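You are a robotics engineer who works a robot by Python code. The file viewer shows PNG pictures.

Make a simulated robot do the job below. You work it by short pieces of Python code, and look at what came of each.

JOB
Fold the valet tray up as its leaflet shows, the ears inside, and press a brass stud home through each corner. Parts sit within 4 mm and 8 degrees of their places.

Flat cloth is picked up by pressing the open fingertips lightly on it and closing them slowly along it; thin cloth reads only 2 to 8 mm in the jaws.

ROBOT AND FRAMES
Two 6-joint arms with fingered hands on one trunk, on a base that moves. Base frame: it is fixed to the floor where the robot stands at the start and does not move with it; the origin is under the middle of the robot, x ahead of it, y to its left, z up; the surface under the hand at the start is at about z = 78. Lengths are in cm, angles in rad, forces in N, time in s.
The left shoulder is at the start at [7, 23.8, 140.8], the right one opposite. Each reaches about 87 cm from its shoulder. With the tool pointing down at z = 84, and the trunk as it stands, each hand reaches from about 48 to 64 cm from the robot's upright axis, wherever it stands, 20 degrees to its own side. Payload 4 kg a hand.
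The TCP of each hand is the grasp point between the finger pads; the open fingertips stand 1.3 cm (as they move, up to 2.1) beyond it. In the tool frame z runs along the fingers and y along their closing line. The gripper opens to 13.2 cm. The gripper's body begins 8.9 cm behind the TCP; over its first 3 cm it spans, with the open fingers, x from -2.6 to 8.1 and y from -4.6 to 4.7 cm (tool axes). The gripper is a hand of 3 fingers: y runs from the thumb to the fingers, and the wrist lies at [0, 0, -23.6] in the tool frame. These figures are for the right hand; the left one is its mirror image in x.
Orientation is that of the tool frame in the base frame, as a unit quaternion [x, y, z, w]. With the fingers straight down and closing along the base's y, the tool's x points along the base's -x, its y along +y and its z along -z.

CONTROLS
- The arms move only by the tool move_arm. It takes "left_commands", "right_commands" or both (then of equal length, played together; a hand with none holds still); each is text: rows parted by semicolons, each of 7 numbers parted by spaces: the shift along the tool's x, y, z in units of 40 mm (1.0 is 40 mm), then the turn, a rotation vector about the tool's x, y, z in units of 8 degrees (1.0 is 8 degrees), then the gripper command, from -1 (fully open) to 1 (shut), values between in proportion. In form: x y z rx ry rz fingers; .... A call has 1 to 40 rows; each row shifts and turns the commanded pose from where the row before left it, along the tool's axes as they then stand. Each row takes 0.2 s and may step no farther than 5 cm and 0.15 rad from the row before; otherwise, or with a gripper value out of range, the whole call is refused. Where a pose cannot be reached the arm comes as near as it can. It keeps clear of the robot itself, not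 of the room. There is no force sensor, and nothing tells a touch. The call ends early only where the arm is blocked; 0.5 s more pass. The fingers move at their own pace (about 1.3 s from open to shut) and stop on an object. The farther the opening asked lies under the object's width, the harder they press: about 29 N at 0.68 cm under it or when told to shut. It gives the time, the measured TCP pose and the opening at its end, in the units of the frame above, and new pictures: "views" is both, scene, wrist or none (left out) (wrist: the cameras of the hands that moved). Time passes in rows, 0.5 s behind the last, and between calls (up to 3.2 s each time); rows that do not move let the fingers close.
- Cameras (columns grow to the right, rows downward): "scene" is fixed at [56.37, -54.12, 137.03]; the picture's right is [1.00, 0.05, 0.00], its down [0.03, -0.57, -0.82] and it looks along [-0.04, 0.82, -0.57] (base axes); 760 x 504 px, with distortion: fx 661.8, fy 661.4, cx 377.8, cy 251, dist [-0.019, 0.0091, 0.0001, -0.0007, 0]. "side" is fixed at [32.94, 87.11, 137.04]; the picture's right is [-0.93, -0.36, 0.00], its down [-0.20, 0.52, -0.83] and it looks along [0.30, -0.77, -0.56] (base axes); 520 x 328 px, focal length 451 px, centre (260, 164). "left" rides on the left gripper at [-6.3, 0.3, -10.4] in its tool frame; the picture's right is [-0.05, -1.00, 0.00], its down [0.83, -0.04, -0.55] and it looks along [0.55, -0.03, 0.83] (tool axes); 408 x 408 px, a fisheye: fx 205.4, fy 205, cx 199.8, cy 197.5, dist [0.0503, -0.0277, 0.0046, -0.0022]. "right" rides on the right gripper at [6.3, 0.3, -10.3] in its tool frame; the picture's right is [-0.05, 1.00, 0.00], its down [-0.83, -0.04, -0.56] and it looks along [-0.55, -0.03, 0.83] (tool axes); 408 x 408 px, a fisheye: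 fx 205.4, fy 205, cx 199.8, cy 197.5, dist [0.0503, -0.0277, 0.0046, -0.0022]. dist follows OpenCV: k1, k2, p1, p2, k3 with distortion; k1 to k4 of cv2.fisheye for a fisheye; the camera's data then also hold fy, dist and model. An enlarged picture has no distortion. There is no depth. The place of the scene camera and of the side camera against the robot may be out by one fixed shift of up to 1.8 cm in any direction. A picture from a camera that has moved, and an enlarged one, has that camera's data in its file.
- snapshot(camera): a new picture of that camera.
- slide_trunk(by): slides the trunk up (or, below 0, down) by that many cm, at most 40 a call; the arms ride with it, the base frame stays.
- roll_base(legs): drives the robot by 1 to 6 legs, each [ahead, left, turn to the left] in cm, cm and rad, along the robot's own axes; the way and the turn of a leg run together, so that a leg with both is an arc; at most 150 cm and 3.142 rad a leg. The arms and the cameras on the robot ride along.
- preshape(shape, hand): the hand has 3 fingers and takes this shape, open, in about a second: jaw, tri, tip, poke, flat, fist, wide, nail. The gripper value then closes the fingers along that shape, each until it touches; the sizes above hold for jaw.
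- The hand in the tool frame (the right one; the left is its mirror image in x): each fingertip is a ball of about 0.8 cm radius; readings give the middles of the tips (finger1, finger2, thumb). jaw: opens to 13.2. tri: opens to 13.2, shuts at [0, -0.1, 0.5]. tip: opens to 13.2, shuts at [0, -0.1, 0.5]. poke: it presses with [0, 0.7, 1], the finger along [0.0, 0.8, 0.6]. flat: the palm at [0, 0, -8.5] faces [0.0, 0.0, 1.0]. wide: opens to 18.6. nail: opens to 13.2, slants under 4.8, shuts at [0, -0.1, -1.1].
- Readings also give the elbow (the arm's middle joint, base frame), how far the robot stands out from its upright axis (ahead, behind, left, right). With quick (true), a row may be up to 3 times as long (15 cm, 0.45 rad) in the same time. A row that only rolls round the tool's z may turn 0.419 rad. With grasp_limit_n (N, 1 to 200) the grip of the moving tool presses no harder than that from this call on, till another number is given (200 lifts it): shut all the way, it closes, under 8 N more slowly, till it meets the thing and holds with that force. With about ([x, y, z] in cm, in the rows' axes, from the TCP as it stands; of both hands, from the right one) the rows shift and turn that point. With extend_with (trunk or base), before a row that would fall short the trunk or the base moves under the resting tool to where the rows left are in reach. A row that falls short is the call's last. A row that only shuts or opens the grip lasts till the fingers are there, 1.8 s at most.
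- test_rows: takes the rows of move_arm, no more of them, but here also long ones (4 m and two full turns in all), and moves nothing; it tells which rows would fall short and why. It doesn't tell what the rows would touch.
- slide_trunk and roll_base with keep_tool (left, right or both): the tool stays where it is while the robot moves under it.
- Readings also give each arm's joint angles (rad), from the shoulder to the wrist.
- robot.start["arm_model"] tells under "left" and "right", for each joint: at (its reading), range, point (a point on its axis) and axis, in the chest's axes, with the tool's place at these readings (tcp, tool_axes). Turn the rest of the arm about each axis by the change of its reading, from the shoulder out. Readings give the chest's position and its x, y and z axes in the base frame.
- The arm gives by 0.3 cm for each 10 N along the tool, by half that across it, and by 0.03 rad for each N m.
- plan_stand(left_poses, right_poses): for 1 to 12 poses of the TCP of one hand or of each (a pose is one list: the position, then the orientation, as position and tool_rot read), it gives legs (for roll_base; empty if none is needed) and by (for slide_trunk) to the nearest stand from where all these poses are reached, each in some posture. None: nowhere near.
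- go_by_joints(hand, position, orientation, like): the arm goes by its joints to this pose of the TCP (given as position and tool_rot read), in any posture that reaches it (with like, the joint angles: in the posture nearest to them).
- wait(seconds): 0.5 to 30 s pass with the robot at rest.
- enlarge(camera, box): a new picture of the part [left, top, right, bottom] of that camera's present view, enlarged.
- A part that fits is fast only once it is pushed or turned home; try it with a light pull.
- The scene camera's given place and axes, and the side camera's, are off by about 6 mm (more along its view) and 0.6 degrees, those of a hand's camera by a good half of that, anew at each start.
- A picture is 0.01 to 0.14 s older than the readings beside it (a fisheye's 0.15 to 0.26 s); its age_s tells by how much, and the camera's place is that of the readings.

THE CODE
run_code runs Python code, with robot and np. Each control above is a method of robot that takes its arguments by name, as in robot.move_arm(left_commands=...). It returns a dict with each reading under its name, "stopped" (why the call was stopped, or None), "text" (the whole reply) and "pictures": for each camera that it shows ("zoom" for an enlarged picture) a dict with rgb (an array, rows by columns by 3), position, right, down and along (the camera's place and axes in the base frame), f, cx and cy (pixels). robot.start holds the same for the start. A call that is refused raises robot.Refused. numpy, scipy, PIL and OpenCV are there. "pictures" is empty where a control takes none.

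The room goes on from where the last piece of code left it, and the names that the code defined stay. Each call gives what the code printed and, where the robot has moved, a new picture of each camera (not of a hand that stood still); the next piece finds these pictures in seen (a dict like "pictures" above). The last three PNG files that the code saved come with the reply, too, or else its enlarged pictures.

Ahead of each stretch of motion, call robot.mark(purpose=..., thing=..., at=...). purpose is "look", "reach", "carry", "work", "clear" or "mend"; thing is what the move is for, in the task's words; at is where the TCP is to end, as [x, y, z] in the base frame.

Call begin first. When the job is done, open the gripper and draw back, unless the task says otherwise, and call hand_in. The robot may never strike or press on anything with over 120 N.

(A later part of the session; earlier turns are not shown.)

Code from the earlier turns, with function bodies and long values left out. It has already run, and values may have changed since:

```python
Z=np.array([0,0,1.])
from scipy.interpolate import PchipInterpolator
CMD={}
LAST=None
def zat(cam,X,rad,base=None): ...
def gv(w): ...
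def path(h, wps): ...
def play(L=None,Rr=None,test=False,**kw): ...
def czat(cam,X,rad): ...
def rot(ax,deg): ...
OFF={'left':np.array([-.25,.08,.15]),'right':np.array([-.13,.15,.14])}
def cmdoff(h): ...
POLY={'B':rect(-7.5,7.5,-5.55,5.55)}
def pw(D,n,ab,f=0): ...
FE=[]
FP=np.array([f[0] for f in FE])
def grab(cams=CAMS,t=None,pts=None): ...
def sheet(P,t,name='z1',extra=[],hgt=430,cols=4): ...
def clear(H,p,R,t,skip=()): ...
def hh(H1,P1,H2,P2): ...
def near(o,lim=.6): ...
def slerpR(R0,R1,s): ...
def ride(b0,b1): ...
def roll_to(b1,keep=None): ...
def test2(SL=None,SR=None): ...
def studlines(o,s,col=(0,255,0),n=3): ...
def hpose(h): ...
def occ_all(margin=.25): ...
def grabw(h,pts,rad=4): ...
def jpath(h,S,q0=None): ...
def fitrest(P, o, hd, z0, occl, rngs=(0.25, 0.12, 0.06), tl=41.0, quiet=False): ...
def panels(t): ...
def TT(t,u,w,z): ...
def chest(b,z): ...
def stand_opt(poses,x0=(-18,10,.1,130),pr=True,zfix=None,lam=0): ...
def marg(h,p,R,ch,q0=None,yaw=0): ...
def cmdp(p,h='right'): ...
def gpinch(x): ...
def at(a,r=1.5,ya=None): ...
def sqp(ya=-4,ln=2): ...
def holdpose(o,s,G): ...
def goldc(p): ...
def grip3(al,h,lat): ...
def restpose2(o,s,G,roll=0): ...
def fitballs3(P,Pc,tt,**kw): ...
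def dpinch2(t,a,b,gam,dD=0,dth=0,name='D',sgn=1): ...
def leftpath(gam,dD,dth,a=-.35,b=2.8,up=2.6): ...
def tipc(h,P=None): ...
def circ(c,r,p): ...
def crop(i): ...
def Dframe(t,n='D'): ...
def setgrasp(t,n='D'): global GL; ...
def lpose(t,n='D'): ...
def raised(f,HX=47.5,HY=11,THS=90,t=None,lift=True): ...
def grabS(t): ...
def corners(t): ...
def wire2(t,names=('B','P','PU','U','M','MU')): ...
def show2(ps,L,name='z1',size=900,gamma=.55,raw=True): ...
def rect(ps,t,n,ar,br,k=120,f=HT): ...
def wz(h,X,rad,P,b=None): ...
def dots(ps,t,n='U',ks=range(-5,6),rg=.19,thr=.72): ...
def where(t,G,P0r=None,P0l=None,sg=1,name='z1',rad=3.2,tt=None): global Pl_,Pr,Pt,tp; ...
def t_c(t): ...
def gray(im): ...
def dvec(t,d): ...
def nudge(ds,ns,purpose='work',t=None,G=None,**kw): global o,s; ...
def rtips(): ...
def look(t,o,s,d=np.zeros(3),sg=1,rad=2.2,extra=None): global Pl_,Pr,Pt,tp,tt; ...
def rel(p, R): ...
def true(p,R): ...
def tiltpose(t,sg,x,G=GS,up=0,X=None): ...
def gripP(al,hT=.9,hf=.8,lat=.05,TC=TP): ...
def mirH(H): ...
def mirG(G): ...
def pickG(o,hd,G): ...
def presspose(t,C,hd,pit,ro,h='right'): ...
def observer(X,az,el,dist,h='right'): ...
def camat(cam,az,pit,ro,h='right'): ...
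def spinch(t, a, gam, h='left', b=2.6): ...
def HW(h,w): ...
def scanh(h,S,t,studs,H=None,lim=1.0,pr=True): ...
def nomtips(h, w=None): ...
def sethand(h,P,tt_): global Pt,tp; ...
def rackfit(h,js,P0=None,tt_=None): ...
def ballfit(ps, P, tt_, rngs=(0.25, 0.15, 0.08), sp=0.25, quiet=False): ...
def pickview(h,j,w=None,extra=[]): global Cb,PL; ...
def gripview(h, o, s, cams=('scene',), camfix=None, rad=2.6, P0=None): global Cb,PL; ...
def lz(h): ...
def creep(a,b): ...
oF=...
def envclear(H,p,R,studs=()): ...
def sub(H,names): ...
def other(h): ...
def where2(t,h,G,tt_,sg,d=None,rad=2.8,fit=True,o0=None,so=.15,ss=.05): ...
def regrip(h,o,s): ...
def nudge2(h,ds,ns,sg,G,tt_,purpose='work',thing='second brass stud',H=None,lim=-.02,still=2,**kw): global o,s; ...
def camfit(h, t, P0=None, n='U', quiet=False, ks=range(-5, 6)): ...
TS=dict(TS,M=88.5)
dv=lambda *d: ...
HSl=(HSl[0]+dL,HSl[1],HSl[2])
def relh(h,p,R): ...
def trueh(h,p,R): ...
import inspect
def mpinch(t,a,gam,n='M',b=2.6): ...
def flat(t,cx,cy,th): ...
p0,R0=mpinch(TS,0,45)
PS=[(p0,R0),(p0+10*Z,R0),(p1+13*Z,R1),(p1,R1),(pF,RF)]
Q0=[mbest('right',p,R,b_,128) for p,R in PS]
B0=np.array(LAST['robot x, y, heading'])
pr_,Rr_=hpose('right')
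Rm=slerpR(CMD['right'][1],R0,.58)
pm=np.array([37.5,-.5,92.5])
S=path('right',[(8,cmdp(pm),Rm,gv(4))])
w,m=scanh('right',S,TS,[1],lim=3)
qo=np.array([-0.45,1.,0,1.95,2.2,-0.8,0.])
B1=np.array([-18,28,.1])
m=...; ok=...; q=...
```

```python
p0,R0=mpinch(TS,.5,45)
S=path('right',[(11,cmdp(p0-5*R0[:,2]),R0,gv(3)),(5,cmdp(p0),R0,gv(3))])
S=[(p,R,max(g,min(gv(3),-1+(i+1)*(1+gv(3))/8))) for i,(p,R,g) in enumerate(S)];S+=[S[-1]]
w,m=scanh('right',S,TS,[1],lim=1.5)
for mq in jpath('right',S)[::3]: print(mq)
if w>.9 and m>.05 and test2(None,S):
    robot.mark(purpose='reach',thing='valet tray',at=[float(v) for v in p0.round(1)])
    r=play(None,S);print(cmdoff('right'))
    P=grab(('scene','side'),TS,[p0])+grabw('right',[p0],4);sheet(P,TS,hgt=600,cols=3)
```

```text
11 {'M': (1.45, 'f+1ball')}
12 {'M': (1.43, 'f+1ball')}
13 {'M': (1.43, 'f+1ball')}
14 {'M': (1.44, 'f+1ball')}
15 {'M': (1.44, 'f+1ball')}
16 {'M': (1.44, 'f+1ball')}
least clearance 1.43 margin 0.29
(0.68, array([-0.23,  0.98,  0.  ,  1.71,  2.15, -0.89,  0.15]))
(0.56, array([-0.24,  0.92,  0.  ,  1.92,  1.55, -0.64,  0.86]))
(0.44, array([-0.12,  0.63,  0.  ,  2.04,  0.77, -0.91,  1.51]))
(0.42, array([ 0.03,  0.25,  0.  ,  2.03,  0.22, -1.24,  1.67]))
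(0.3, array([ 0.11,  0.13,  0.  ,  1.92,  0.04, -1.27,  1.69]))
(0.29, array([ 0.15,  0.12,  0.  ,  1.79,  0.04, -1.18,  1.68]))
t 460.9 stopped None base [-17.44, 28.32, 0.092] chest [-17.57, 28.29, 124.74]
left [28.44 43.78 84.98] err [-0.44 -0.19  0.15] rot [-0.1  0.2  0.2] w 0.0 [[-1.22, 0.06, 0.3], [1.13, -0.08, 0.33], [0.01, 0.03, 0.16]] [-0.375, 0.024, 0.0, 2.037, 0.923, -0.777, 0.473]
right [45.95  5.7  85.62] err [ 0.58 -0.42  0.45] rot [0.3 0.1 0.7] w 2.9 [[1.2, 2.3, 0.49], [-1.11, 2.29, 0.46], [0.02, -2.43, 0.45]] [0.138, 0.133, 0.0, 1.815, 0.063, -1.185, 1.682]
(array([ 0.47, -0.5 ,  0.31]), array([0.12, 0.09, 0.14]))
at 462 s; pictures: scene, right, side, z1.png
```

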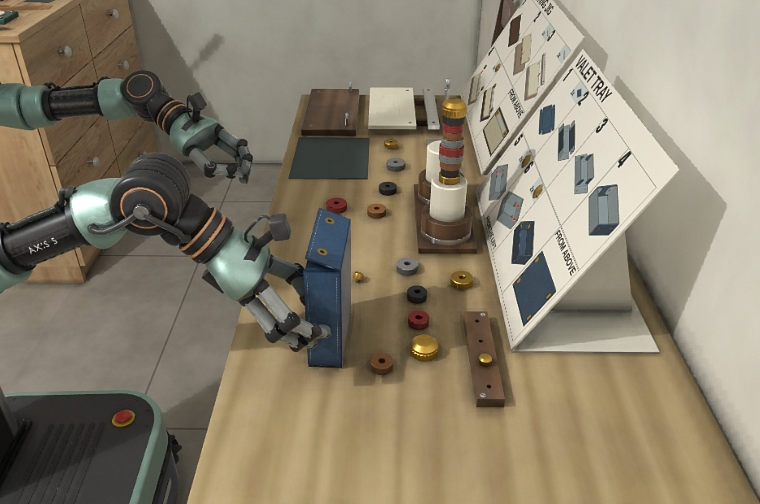

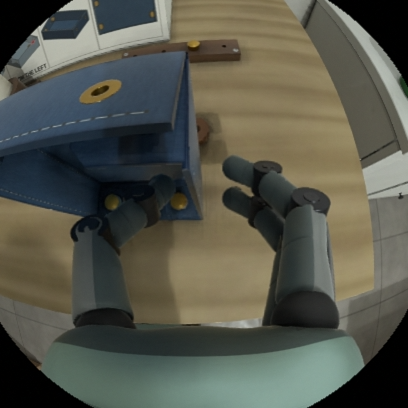

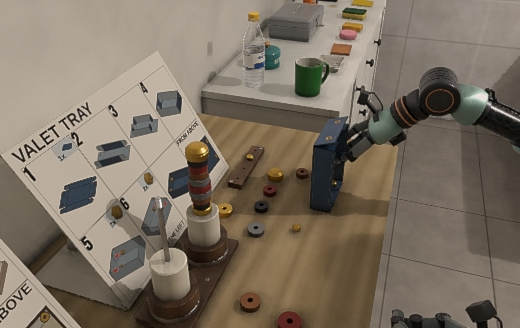

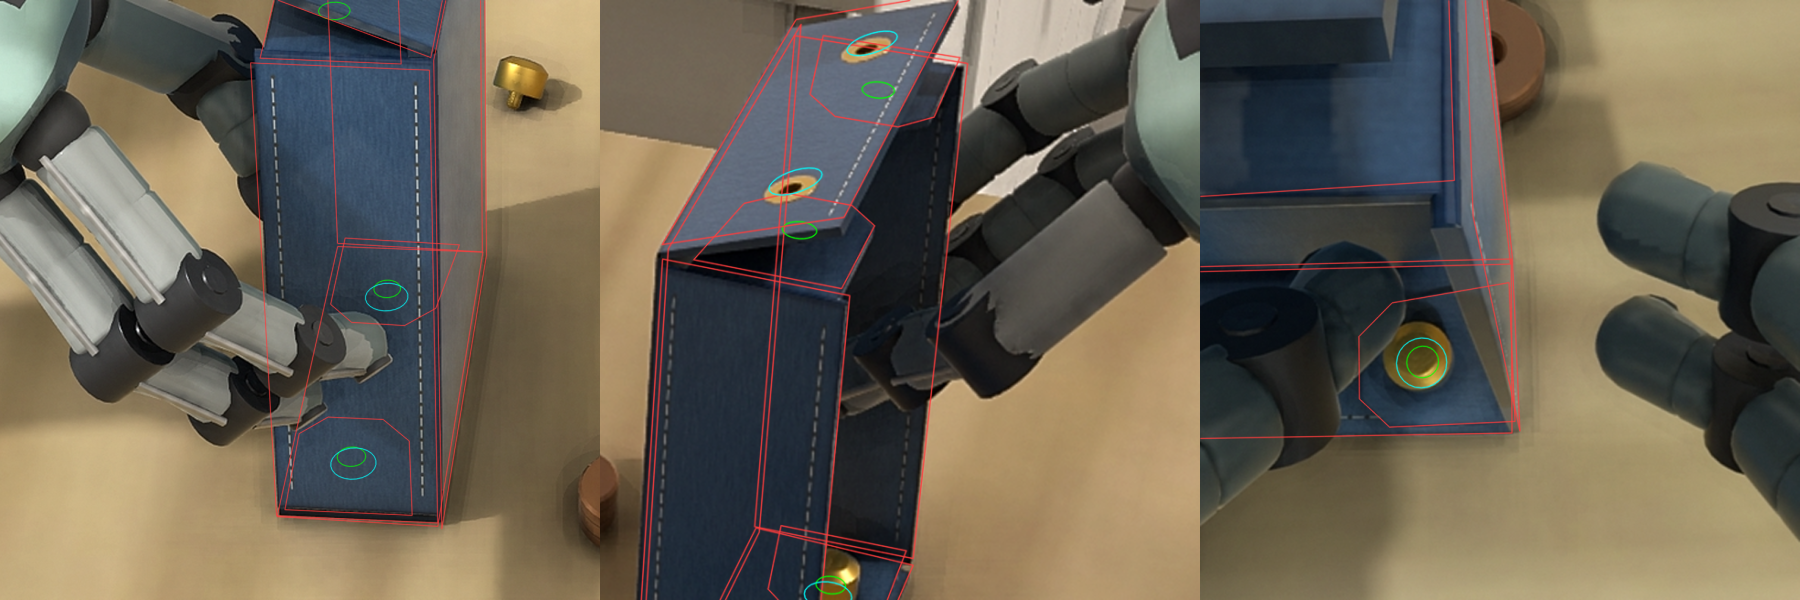

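```python
OFF['right']=np.array([.53,-.46,.38])
pg=p0+[.4,.1,0]
S=path('right',[(2,cmdp(pg),R0,gv(2.2)),(4,cmdp(pg),R0,1),(2,cmdp(pg),R0,1),(4,cmdp(pg)+[-.3,0,3],R0,1)]);S+=[S[-1]]
if test2(None,S):
    robot.mark(purpose='carry',thing='valet tray',at=[43.3,5.6,80.5])
    r=play(None,S,grasp_limit_n=22)
    T1=dict(TS,z=TS['z']+3,cx=TS['cx']-.3)
    P=grab(('scene','side'),T1)+grabw('left',[TT(T1,0,0,2)],10)+grabw('right',[TT(T1,6,0,2)],6);OCC=occ_all()
    T1=fit2(P,['cx','cy','z','th','pit','rx'],T1,rngs=(.6,.3,.15))[0];sheet(P,T1,hgt=500,cols=3)
```

```text
t 467.1 stopped None base [-17.44, 28.32, 0.092] chest [-17.57, 28.28, 124.74]
left [28.43 43.77 84.98] err [-0.45 -0.2   0.15] rot [-0.1  0.2  0.2] w 0.0 [[-1.22, 0.06, 0.3], [1.13, -0.08, 0.33], [0.01, 0.03, 0.16]] [-0.375, 0.024, 0.0, 2.037, 0.923, -0.777, 0.473]
right [45.97  5.56 88.45] err [ 0.51 -0.49  0.35] rot [0.2 0.1 0.7] w 0.8 [[1.22, 0.67, 0.31], [-1.19, 0.85, 0.27], [0.0, -0.74, 0.07]] [0.166, 0.148, 0.0, 1.873, 0.077, -1.269, 1.689]
{'cx': 48.44, 'cy': 11.35, 'z': 88.31, 'th': 89.31, 'pit': 89.16, 'rx': -2.29} {'M': 204, 'U': 89, 'MD': 33, 'D': 212, 'P': 219, 'PU': 25, 'MU': 39, 'PD': 17} med res mm 0.2 {'left': [-0.16, -0.06, -0.08], 'right': [-0.24, 0.11, 0.09], 'scene': [-0.01, -0.08, 0.0], 'side': [0.04, 0.03, 0.12]}
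at 468 s; pictures: scene, right, side, z1.png
```

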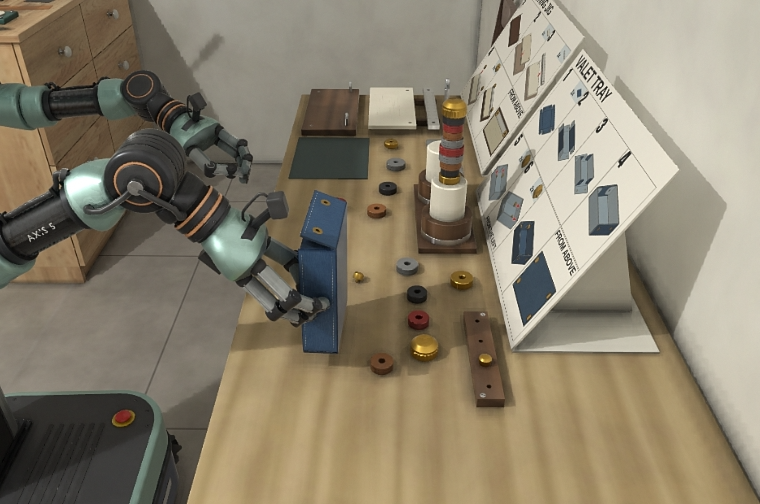

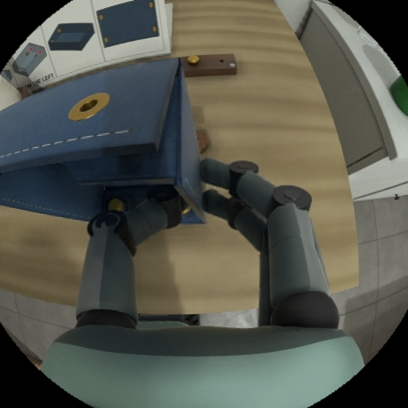

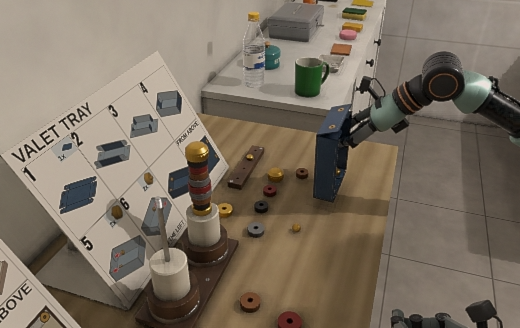

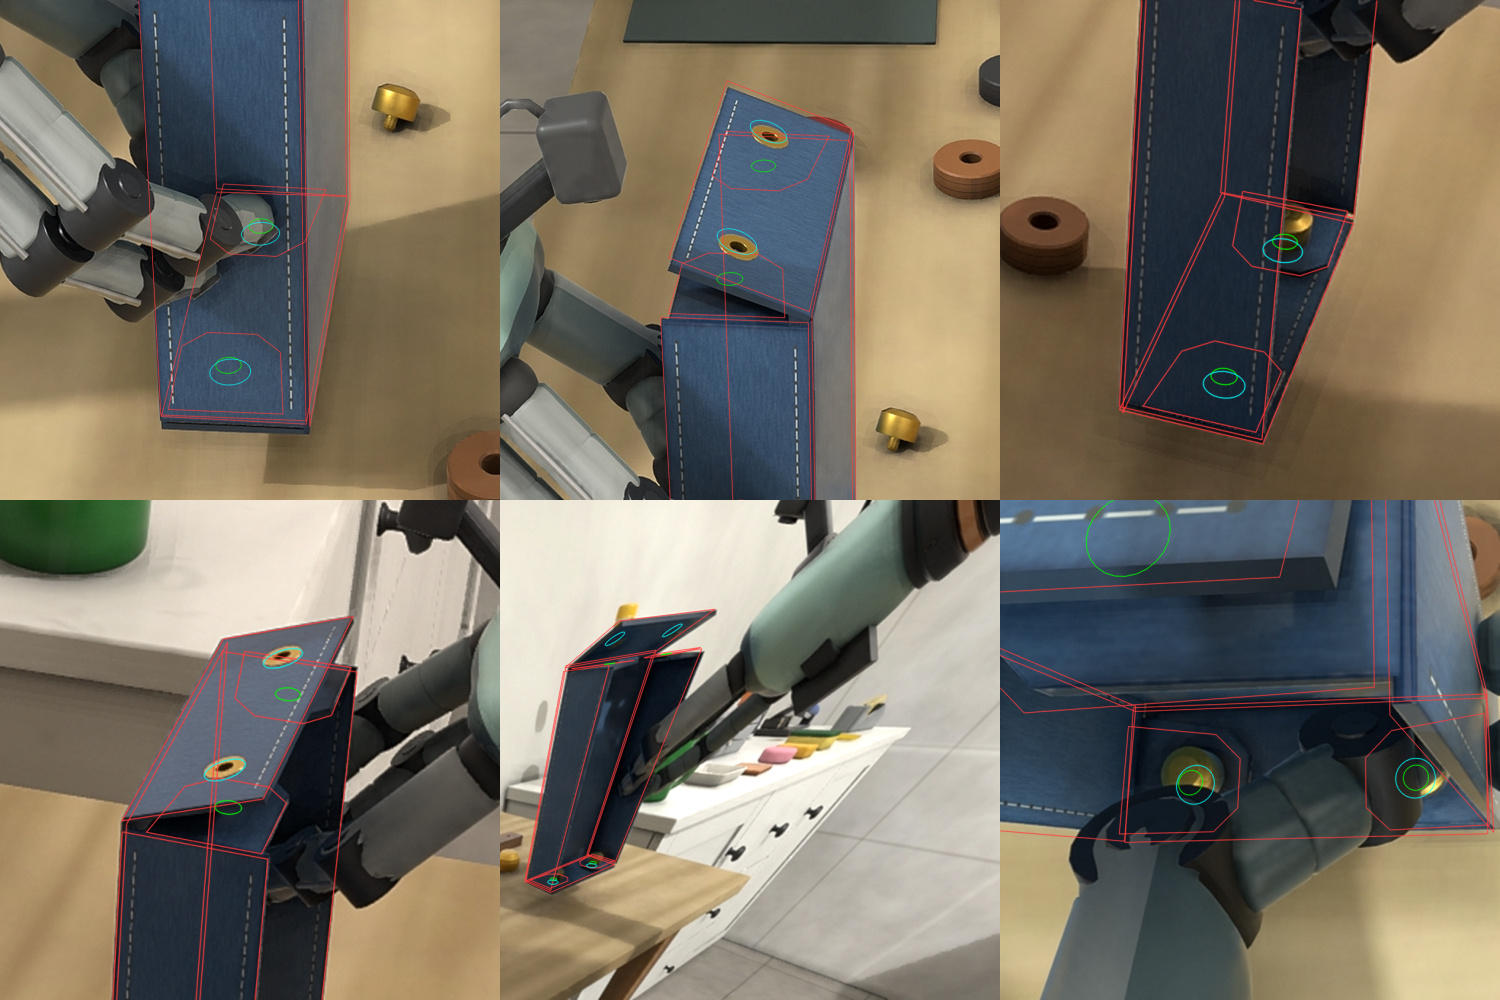

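```python
def traypts(t):
    D=panels(t);return np.vstack([pw(D,n,np.vstack([np.linspace(POLY[n][i],POLY[n][(i+1)%len(POLY[n])],6) for i in range(len(POLY[n]))]),0) for n in D])
pa,Ra=hpose('right');XT=(traypts(T1)-pa)@Ra
c_,u_,w_,z_=panels(T1)['B'];Bt=(Ra.T@(c_-pa),Ra.T@np.stack([u_,w_,z_],1))
TL=flat(T1,43,0,-90);c2,u2,w2,z2=panels(TL)['B'];Rb=np.stack([u2,w2,z2],1)@Bt[1].T;pb=c2-Rb@Bt[0]
# the sag changes side when the tray is turned: aim between
Rb=slerpR(Rb,Ra@rot(Z,180),1.);pb=c2-Rb@Bt[0];print(pb,(Rb@Bt[1]).round(3))
n=24;v=np.minimum(np.minimum(np.arange(1,n+1)/2.5,(n+1-np.arange(1,n+1))/2.5),1);s=np.cumsum(v)/v.sum()
Rs=[Ra@rot(Z,-180*x) for x in s];need=[78.05-(XT@R.T)[:,2].min() for R in Rs];print(np.round(need,1))
zz=PchipInterpolator([0,.2,.42,.75,1],[pa[2],92.6,93.6,90,pb[2]+2.5])(s)
S=[(cmdp(np.r_[pa[:2]+(pb[:2]-pa[:2])*x,z]),R,1) for x,z,R in zip(s,zz,Rs)];S+=[S[-1]]
print(np.round(zz-need,1))
HT_=(XT,np.full(len(XT),.1),np.array(['tray']*len(XT)))
wm=9
for p,R,g in S:
    e=envclear(HT_,p+OFF['right'],R,[1]);e2=envclear(HW('right',0.2),p+OFF['right'],R,[1]);wm=min(wm,*[v[0] for v in e.values()],*[v[0] for v in e2.values()])
print(wm,near(e,3),near(e2,4));print(near(envclear(HW('right',3),pb,Rb,[1]),4),near(clear(HW('right',3),pb,Rb,TL),2))
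print([m for m,q in jpath('right',S)],jpath('right',S)[-1]);print(test2(None,S))
```

```text
[42.85933566  5.73498002 80.6524894 ] [[ 0.999  0.049  0.018]
 [ 0.049 -0.999 -0.022]
 [-0.017 -0.023  1.   ]]
[86.4 87.2 88.1 89.  89.8 90.4 90.9 91.2 91.4 91.4 91.3 91.  90.6 90.
 89.3 88.5 87.6 86.6 85.5 84.4 83.3 82.1 81.2 80.8]
[2.6 2.8 2.9 2.9 2.7 2.5 2.3 2.1 2.1 2.2 2.2 2.3 2.3 2.4 2.5 2.6 2.9 3.1
 3.3 3.3 3.1 2.8 2.5 2.3]
2.02 {'wash': (2.15, 'tray'), 'table': (2.24, 'tray')} {'table': (2.95, 'f+1nail')}
{'table': (0.47, 'f+1nail')} {'B': (1.2, 'Tnail'), 'M': (1.29, 'Tball'), 'table': (0.47, 'f+1nail')}
[0.3, 0.3, 0.31, 0.31, 0.31, 0.31, 0.31, 0.31, 0.31, 0.31, 0.31, 0.31, 0.31, 0.31, 0.31, 0.31, 0.3, 0.3, 0.3, 0.3, 0.29, 0.29, 0.28, 0.28, 0.28] (0.28, array([ 0.04,  0.11,  0.  ,  1.85,  0.02, -1.13, -1.45]))
True
at 470 s; pictures: scene, side
```

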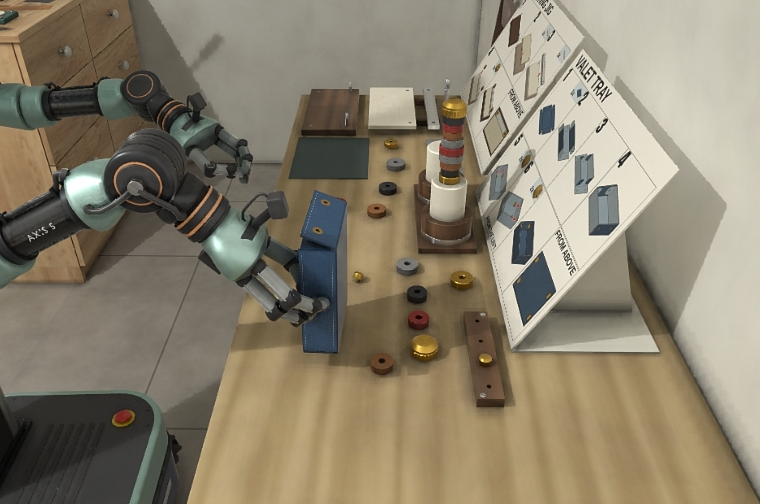

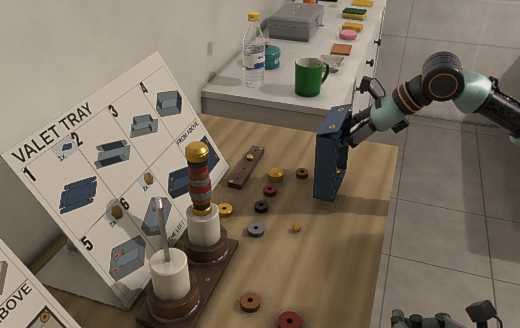

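```python
robot.mark(purpose='carry',thing='valet tray',at=[float(v) for v in pb.round(1)])
r=play(None,S);print(cmdoff('right'))
T2=dict(TL,z=78.15+2.5,th=-87.2)
P=grab(('scene','side'),T2)+grabw('left',[TT(T2,0,0,2)],10)+grabw('right',[TT(T2,6,0,2)],6);OCC=occ_all()
T2=fit2(P,['cx','cy','z','th','rx','ry'],T2,rngs=(.8,.4,.2,.1))[0];sheet(P,T2,hgt=560,cols=3)
```

```text
t 475.3 stopped None base [-17.44, 28.32, 0.092] chest [-17.59, 28.27, 124.74]
left [28.43 43.77 84.99] err [-0.45 -0.2   0.16] rot [-0.1  0.2  0.2] w 0.0 [[-1.22, 0.06, 0.3], [1.13, -0.08, 0.33], [0.01, 0.03, 0.16]] [-0.375, 0.024, 0.0, 2.037, 0.923, -0.777, 0.473]
right [42.8   5.76 82.99] err [ 0.47 -0.43  0.22] rot [0.4 0.1 0.5] w 0.77 [[1.21, 0.81, 0.26], [-1.22, 0.68, 0.22], [0.0, -0.74, 0.07]] [0.023, 0.127, 0.0, 1.868, 0.051, -1.124, -1.447]
(array([ 0.51, -0.51,  0.29]), array([-0.04,  0.08, -0.07]))
Traceback (most recent call last):
  File "code412", line 4, in <module>
    P=grab(('scene','side'),T2)+grabw('left',[TT(T2,0,0,2)],10)+grabw('right',[TT(T2,6,0,2)],6);OCC=occ_all()
                                ~~~~~^^^^^^^^^^^^^^^^^^^^^^^^^^
  File "code170", line 25, in grabw
    p=wzoom(h,X,rad,hpose(h),b);p['cam']=h;P.append(p)
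  File "code147", line 4, in wzoom
    b=b or snap(h);T0=pic_tool(h,b);Xr=T0[0]+T0[1]@P[1].T@(np.array(X)-P[0]);q=repose(calz(zat(h,Xr,rad,b),b,h),T0,P);q['position']=q['position']+P[1]@DM[h];return q
                                                                                           ~~~^^^^^^^^^^^^
  File "code12", line 8, in zat
    return zz(cam,b)
TypeError: 'numpy.ndarray' object is not callable
at 476 s; pictures: scene, right, side
```

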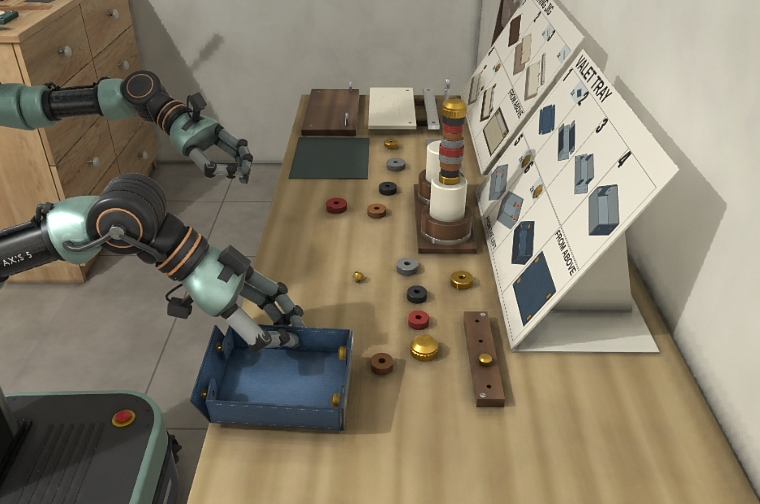

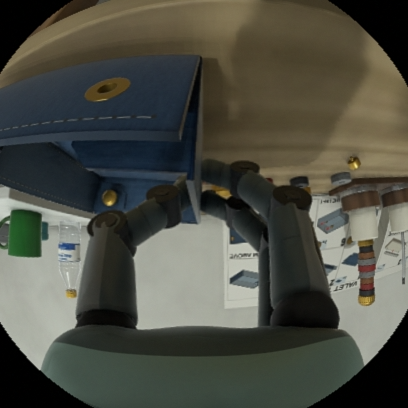

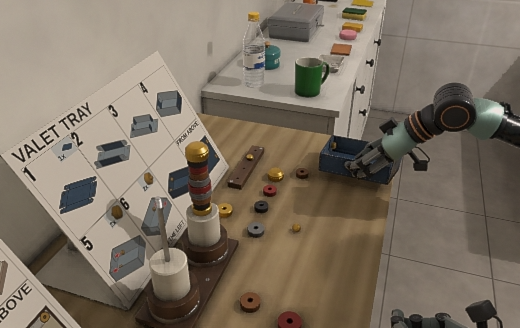

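```python
import linecache
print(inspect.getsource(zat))
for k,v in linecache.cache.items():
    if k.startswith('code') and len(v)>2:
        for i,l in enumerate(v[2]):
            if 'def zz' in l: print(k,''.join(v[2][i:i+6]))
FN={k:v for k,v in globals().items() if inspect.isfunction(v)};print(sorted(FN))
```

```text
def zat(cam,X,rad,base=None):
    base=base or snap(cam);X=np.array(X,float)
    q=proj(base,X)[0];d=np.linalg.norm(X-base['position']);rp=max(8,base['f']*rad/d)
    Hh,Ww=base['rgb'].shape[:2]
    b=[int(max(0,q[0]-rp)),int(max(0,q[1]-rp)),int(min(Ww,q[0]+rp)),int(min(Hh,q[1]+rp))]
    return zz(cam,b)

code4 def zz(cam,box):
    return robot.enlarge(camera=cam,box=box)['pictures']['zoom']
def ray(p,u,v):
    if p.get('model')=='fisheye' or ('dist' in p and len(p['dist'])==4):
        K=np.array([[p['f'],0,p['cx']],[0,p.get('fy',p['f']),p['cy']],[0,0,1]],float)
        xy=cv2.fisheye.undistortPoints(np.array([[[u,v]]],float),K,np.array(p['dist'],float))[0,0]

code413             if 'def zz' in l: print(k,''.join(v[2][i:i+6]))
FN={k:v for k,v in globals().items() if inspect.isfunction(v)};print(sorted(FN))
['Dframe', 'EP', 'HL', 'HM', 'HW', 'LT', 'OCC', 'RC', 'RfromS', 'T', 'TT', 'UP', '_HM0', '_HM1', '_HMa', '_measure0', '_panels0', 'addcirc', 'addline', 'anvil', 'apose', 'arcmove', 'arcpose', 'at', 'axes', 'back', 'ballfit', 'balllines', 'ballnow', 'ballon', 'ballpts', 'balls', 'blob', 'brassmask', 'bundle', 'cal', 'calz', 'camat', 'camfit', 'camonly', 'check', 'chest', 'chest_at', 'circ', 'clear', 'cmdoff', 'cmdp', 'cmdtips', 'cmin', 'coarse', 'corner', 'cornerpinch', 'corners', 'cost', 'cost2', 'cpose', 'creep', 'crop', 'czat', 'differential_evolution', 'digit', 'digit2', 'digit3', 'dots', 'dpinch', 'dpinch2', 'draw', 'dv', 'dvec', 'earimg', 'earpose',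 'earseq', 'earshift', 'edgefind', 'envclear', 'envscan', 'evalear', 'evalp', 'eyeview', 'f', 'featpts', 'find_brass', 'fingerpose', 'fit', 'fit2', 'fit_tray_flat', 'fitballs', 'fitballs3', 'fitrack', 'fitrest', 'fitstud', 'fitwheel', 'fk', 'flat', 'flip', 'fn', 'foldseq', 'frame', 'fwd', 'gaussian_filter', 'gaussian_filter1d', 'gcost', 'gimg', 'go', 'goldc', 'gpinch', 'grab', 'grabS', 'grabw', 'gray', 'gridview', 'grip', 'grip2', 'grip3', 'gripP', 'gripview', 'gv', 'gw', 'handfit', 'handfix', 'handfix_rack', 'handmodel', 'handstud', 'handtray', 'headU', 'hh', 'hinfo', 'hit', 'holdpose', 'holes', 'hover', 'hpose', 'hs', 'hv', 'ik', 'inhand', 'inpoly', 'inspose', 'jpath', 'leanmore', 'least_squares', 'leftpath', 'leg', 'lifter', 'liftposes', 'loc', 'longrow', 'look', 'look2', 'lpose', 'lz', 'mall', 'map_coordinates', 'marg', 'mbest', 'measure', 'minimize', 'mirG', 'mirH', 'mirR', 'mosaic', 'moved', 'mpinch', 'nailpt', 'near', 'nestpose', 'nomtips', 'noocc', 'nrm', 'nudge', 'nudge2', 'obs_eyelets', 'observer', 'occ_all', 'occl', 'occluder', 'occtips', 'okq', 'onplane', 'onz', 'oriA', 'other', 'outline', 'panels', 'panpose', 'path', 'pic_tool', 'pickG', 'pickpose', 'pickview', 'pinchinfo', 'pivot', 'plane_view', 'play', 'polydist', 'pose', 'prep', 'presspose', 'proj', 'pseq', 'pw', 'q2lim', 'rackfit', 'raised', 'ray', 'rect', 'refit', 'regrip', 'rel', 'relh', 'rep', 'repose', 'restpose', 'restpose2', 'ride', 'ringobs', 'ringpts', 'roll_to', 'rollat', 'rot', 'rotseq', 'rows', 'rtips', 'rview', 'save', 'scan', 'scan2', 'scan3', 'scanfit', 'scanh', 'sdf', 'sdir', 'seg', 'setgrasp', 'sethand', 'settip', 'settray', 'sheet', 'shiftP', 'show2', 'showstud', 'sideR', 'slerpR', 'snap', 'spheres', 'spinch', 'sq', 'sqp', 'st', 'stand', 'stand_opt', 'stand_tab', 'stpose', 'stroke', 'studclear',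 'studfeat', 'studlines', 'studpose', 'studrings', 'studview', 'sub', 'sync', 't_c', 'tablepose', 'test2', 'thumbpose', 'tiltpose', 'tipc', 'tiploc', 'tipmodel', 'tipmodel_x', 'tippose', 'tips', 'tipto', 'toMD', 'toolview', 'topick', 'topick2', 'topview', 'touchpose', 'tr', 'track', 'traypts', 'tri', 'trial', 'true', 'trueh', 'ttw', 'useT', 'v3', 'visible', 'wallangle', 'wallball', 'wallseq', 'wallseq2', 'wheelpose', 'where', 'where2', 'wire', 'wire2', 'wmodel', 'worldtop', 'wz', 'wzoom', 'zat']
at 476 s; pictures: none, as the robot has not moved
```

```python
def zz(cam,box): return robot.enlarge(camera=cam,box=box)['pictures']['zoom']
import dis,types
def gl(co):
    s={i.argval for i in dis.get_instructions(co) if i.opname=='LOAD_GLOBAL'}
    for c in co.co_consts:
        if isinstance(c,types.CodeType): s|=gl(c)
    return s
def deps(names):
    seen_=set();st_=list(names);data={}
    while st_:
        n_=st_.pop()
        if n_ in seen_ or n_ not in globals(): continue
        seen_.add(n_);v_=globals()[n_]
        if inspect.isfunction(v_) and v_.__code__.co_filename.startswith('code'): st_+=list(gl(v_.__code__))
        elif not callable(v_) and not inspect.ismodule(v_): data[n_]=type(v_).__name__
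    return seen_,data
USED='snap czat wzoom wz grab grabw fit2 sheet corners useT panels stand TT LT dvec wire2 show2 camfit where2 regrip nudge2 relh trueh rackfit ballfit pickview gripview fitstud fitrest lz creep hpose cmdp cmdoff path play test2 jpath marg mbest stand_opt slerpR gv tiltpose presspose camat spinch dpinch2 gripP mirG pickG grip3 restpose2 roll_to HW HL tipmodel mirH clear near hh studclear envclear scanh raised lpose setgrasp occ_all'.split()
al_,da_=deps(USED);print(da_);print(sorted(k for k in al_ if k not in da_))
P=grab(('scene','side'),T2)+grabw('left',[TT(T2,0,0,2)],10)+grabw('right',[TT(T2,6,0,2)],6);OCC=occ_all()
T2=fit2(P,['cx','cy','z','th','rx','ry'],T2,rngs=(.8,.4,.2,.1))[0];sheet(P,T2,hgt=560,cols=3)
```

```text
{'HGs': 'tuple', 'WIDE': 'bool', 'WJ': 'dict', '_HM': 'dict', 'HLc': 'tuple', 'HOLD': 'bool', 'CLAMP': 'bool', 'HS': 'tuple', 'LAST': 'dict', 'OFF': 'dict', 'CMD': 'dict', 'GR': 'dict', 'Z': 'ndarray', 'GL': 'tuple', 'TF': 'dict', 'TR_': 'dict', 'AM': 'dict', 'IDX': 'list', 'HT': 'float', 'POLY': 'dict', 'CYLF': 'list', 'ST': 'list', 'LEAF': 'tuple', 'CYL': 'list', '_HC': 'dict', 'MX': 'ndarray', 'robot': 'Robot', 'LOG': 'list', 'TC2': 'ndarray', 'FB': 'ndarray', 'SG': 'dict', 'CI': 'ndarray', 'RB': 'tuple', 'tp': 'ndarray', 'Pt': 'tuple', 'CAL': 'dict', 'Cb': 'ndarray', 'PL': 'tuple', 'DM': 'dict', 'MNT': 'dict', 'HPs': 'dict', 'TS': 'dict', 'KK': 'int', 'SP': 'float', 'TM': 'ndarray', 'SB': 'float', 'LS': 'float'}
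['Dframe', 'HL', 'HM', 'HW', 'Image', 'LT', 'PchipInterpolator', 'RfromS', 'Rot', 'Slerp', 'TT', '_HM0', '_HM1', '_HMa', '_panels0', 'axes', 'ballfit', 'balls', 'cal', 'calz', 'camat', 'camfit', 'check', 'chest', 'circ', 'clear', 'cmdoff', 'cmdp', 'cmdtips', 'corners', 'cpose', 'creep', 'cv2', 'czat', 'digit', 'digit2', 'dots', 'dpinch', 'dpinch2', 'draw', 'dvec', 'edgefind', 'envclear', 'fit2', 'fitrest', 'fitstud', 'fk', 'frame', 'gaussian_filter', 'grab', 'grabw', 'gray', 'grip3', 'gripP', 'gripview', 'gv', 'handmodel', 'hh', 'hinfo', 'hpose', 'ik', 'jpath', 'least_squares', 'leg', 'lpose', 'lz', 'map_coordinates', 'marg', 'mbest', 'minimize', 'mirG', 'mirH', 'near', 'np', 'nrm', 'nudge2', 'occ_all', 'occtips', 'other', 'panels', 'path', 'pic_tool', 'pickG', 'pickview', 'play', 'polydist', 'pose', 'presspose', 'proj', 'pw', 'q2lim', 'rackfit', 'raised', 'rect', 'regrip', 'relh', 'rep', 'repose', 'restpose', 'restpose2', 'ride', 'roll_to', 'rot', 'rows', 'scanh', 'sdir', 'seg', 'setgrasp', 'sethand', 'settray', 'sheet', 'show2', 'slerpR', 'snap', 'spinch', 'stand', 'stand_opt', 'studclear', 'studfeat', 'studlines', 'studrings', 't_c', 'test2', 'tiltpose', 'tipmodel', 'tips', 'trueh', 'ttw', 'useT', 'where2', 'wire', 'wire2', 'wmodel', 'wz', 'wzoom', 'zat', 'zz']
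Traceback (most recent call last):
  File "code414", line 20, in <module>
    T2=fit2(P,['cx','cy','z','th','rx','ry'],T2,rngs=(.8,.4,.2,.1))[0];sheet(P,T2,hgt=560,cols=3)
       ~~~~^^^^^^^^^^^^^^^^^^^^^^^^^^^^^^^^^^^^^^^^^^^^^^^^^^^^^^^^
  File "code170", line 17, in measure
    m=_measure0(p,t,rng)
  File "code45", line 63, in measure
    nn=np.array([D[n][3] for n in FP]);X,_=featpts(D,idx,np.zeros(len(idx)));vd=(o-X)/np.linalg.norm(o-X,axis=1)[:,None]
                                           ~~~~~~~^^^^^^^^^^^^^^^^^^^^^^^^^^
  File "code45", line 51, in featpts
    k=FP[idx]==n;o,e1,e2,nn=D[n];a=FA[idx][k];b=FN[idx][k]
                                                ~~^^^^^
TypeError: unhashable type: 'numpy.ndarray'
at 478 s; pictures: 3158_zoom.png, 3160_zoom.png, 3162_zoom.png
```

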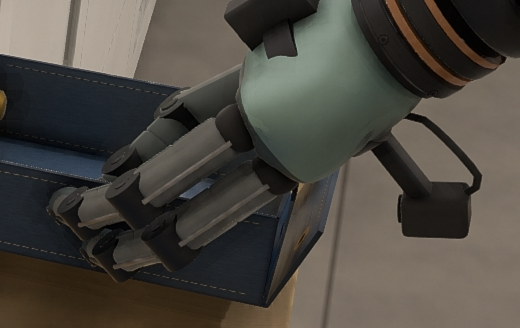

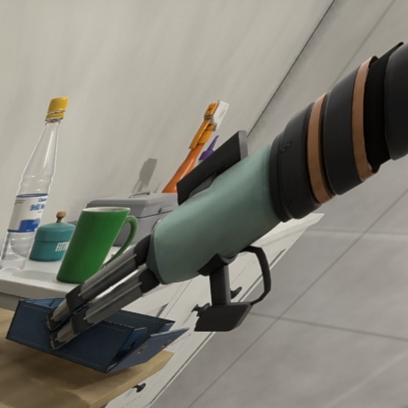

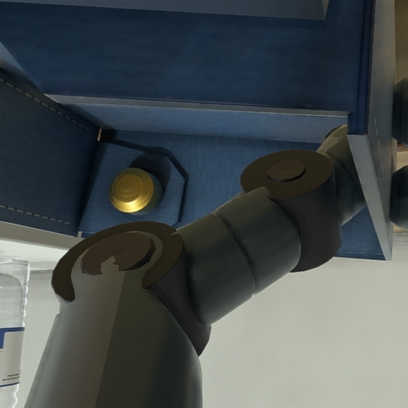

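```python
FN=np.array([f_[2] for f_ in FE]);print(len(FN),len(FP))
BACKUP_=dict(globals())
al_,da_=deps(USED+['measure']);print([k for k in da_])
T2=fit2(P,['cx','cy','z','th','rx','ry'],T2,rngs=(.8,.4,.2,.1))[0];sheet(P,T2,hgt=560,cols=3)
```

```text
772 772
['Z', 'FA', 'FN', 'HT', 'FP', 'FE', 'FK', 'POLY', 'HGs', 'WIDE', 'WJ', '_HM', 'HLc', 'HOLD', 'CLAMP', 'HS', 'LAST', 'OFF', 'CMD', 'GR', 'GL', 'TF', 'TR_', 'AM', 'IDX', 'CYLF', 'ST', 'LEAF', 'CYL', '_HC', 'MX', 'robot', 'LOG', 'TC2', 'FB', 'SG', 'CI', 'RB', 'tp', 'Pt', 'CAL', 'Cb', 'PL', 'DM', 'MNT', 'HPs', 'TS', 'KK', 'SP', 'TM', 'SB', 'LS']
{'cx': 42.63, 'cy': 0.47, 'z': 80.03, 'th': -89.75, 'rx': 6.11, 'ry': 0.87} {'P': 23, 'M': 109, 'PD': 7, 'MD': 65, 'D': 110, 'PU': 12, 'MU': 4, 'U': 2} med res mm 0.19 {'left': [0.05, 0.21, 0.06], 'right': [0.08, -0.25, 0.36], 'scene': [0.03, 0.0, -0.0], 'side': [0.0, -0.05, -0.02]}
at 478 s; pictures: z1.png
```

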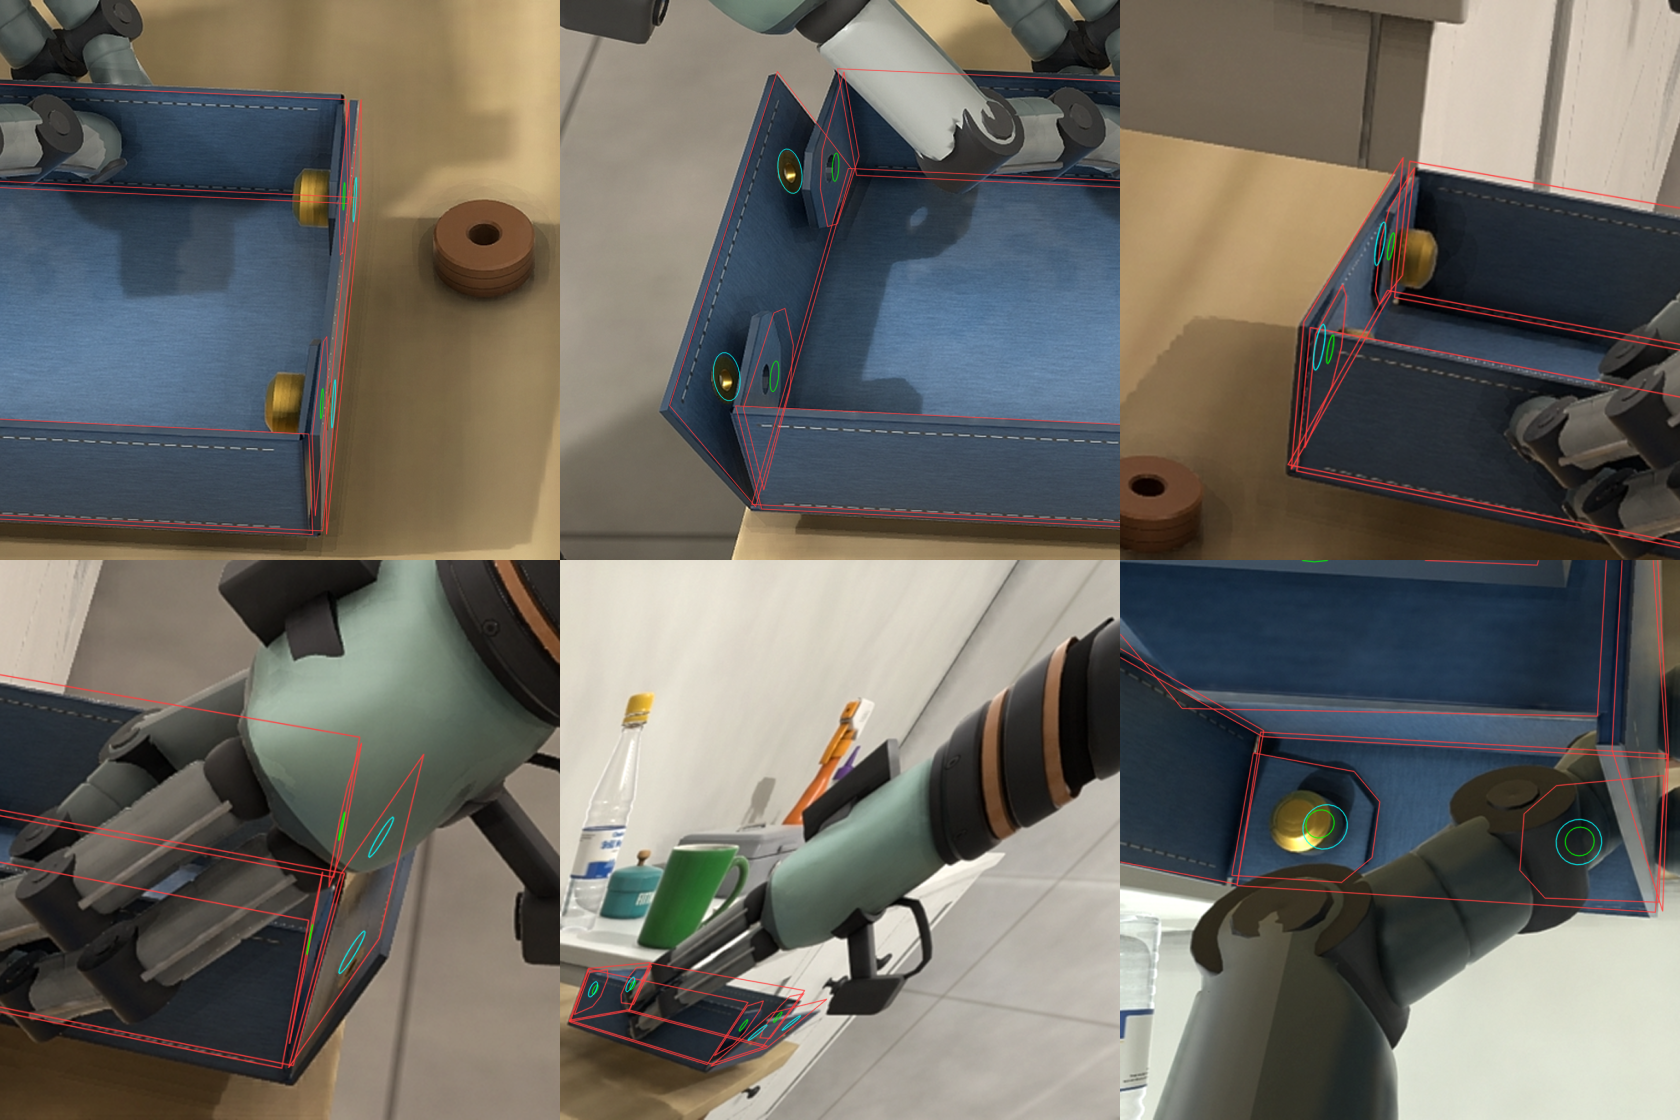

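```python
Pf=[czat('scene',oF,2.2),czat('side',oF,2.2)]
oF2,sF2,res=fitrest(Pf,oF,-110,78.05,lambda c,X:np.zeros(len(X),bool));print(oF,oF2,sF2)
show2(Pf,studlines(oF2,sF2,n=4),size=600)
```

```text
rest fit [  49.23   24.02 -112.81] res 0.021 234
[49.25318847 24.01276809 78.52844575] [49.22722158 24.01854408 78.52844575] [-0.2543353  -0.60475367 -0.75470958]
at 481 s; pictures: z1.png
```

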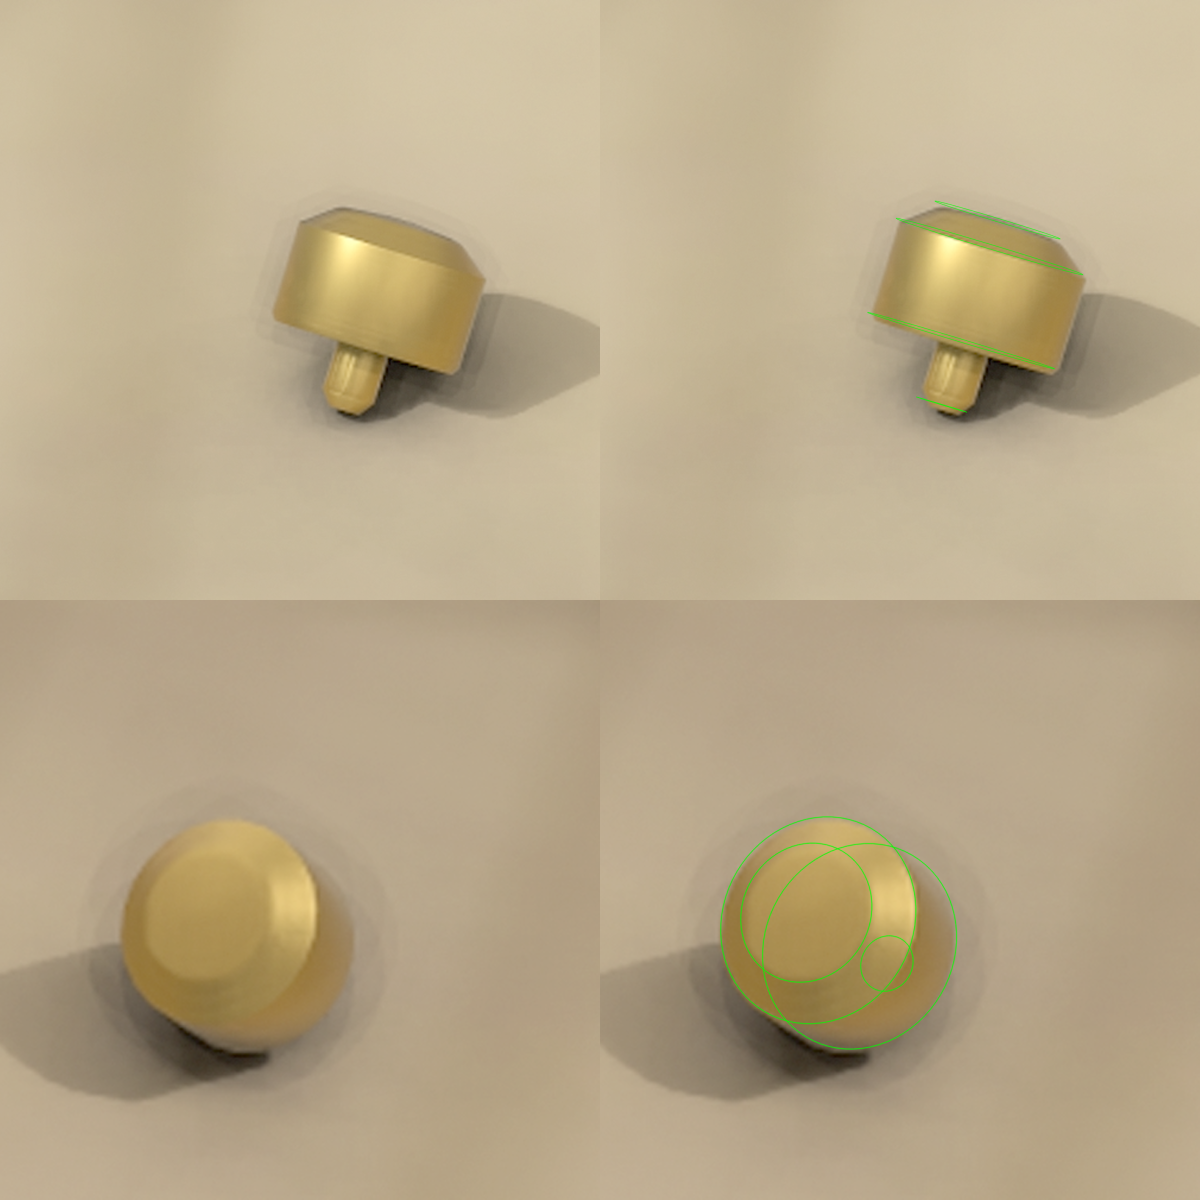

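```python
pc,Rc=CMD['right'];g2=gv(1.75)
zM=TT(T2,0,-5.5,0)[2];dz=78.15-zM+.08;print(dz)
pd_=pc+[.3,0,dz]
S=path('right',[(4,pd_,Rc,1)])+[(pd_,Rc,1)]
TL=flat(dict(T2,PD=84.,MD=84.),T2['cx']+.3,T2['cy']-.25,T2['th'])
print(near(envclear(HW('right',1.75),pd_+OFF['right'],Rc,[1]),2),near(clear(HW('right',1.75),pd_+OFF['right'],Rc,TL),1.2))
if test2(None,S):
    robot.mark(purpose='carry',thing='valet tray',at=[float(v) for v in (pd_+OFF['right']).round(1)])
    r=play(None,S)
    S=[(pd_,Rc,g2),(pd_+[0,0,.5],Rc,g2),(pd_+[0,0,1.7],Rc,g2),(pd_+[0,0,3.2],Rc,g2),(pd_+[0,.3,4.6],Rc,g2)]
    robot.mark(purpose='clear',thing='valet tray',at=[float(v) for v in (S[-1][0]+OFF['right']).round(1)])
    r=play(None,S)
    P=grab(('scene','side'),TL);OCC=occ_all()
    TL=fit2(P,['cx','cy','th','U','D','PD','MD'],TL,rngs=(.6,.3,.15,.1))[0];sheet(P,TL,hgt=480,cols=4)
```

```text
-2.383602931075428
{'table': (0.58, 'f+1nail')} {'M': (0.78, 'f-1ball'), 'table': (0.58, 'f+1nail')}
t 484.6 stopped None base [-17.44, 28.32, 0.092] chest [-17.62, 28.29, 124.74]
left [28.42 43.78 84.99] err [-0.46 -0.19  0.16] rot [-0.2  0.1  0.2] w 0.0 [[-1.22, 0.06, 0.3], [1.13, -0.08, 0.33], [0.01, 0.03, 0.16]] [-0.374, 0.024, 0.0, 2.037, 0.923, -0.777, 0.473]
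right [43.    5.67 80.77] err [ 0.37 -0.52  0.38] rot [0.3 0.1 0.5] w 0.54 [[1.22, 0.75, 0.33], [-1.18, 0.73, 0.48], [0.0, -0.63, 0.2]] [0.019, 0.119, 0.0, 1.799, 0.044, -1.051, -1.452]
t 487.0 stopped None base [-17.44, 28.32, 0.092] chest [-17.6, 28.3, 124.74]
left [28.43 43.79 84.98] err [-0.45 -0.18  0.15] rot [-0.2  0.1  0.3] w 0.0 [[-1.22, 0.06, 0.3], [1.13, -0.08, 0.33], [0.01, 0.03, 0.16]] [-0.374, 0.024, 0.0, 2.037, 0.923, -0.777, 0.473]
right [43.12  5.99 85.41] err [ 0.49 -0.5   0.42] rot [0.3 0.1 0.5] w 1.75 [[1.16, 1.73, 0.5], [-1.16, 1.62, 0.52], [0.0, -1.81, 0.33]] [0.056, 0.129, 0.0, 1.904, 0.052, -1.196, -1.445]
{'cx': 42.88, 'cy': 0.2, 'th': -90.9, 'U': 89.08, 'D': 65.68, 'PD': 86.87, 'MD': 88.61} {'P': 246, 'M': 225, 'PD': 28, 'MD': 54, 'D': 55} med res mm 0.13 {'scene': [0.0, 0.07, 0.11], 'side': [0.02, -0.05, 0.02]}
at 488 s; pictures: scene, right, side, z1.png
```

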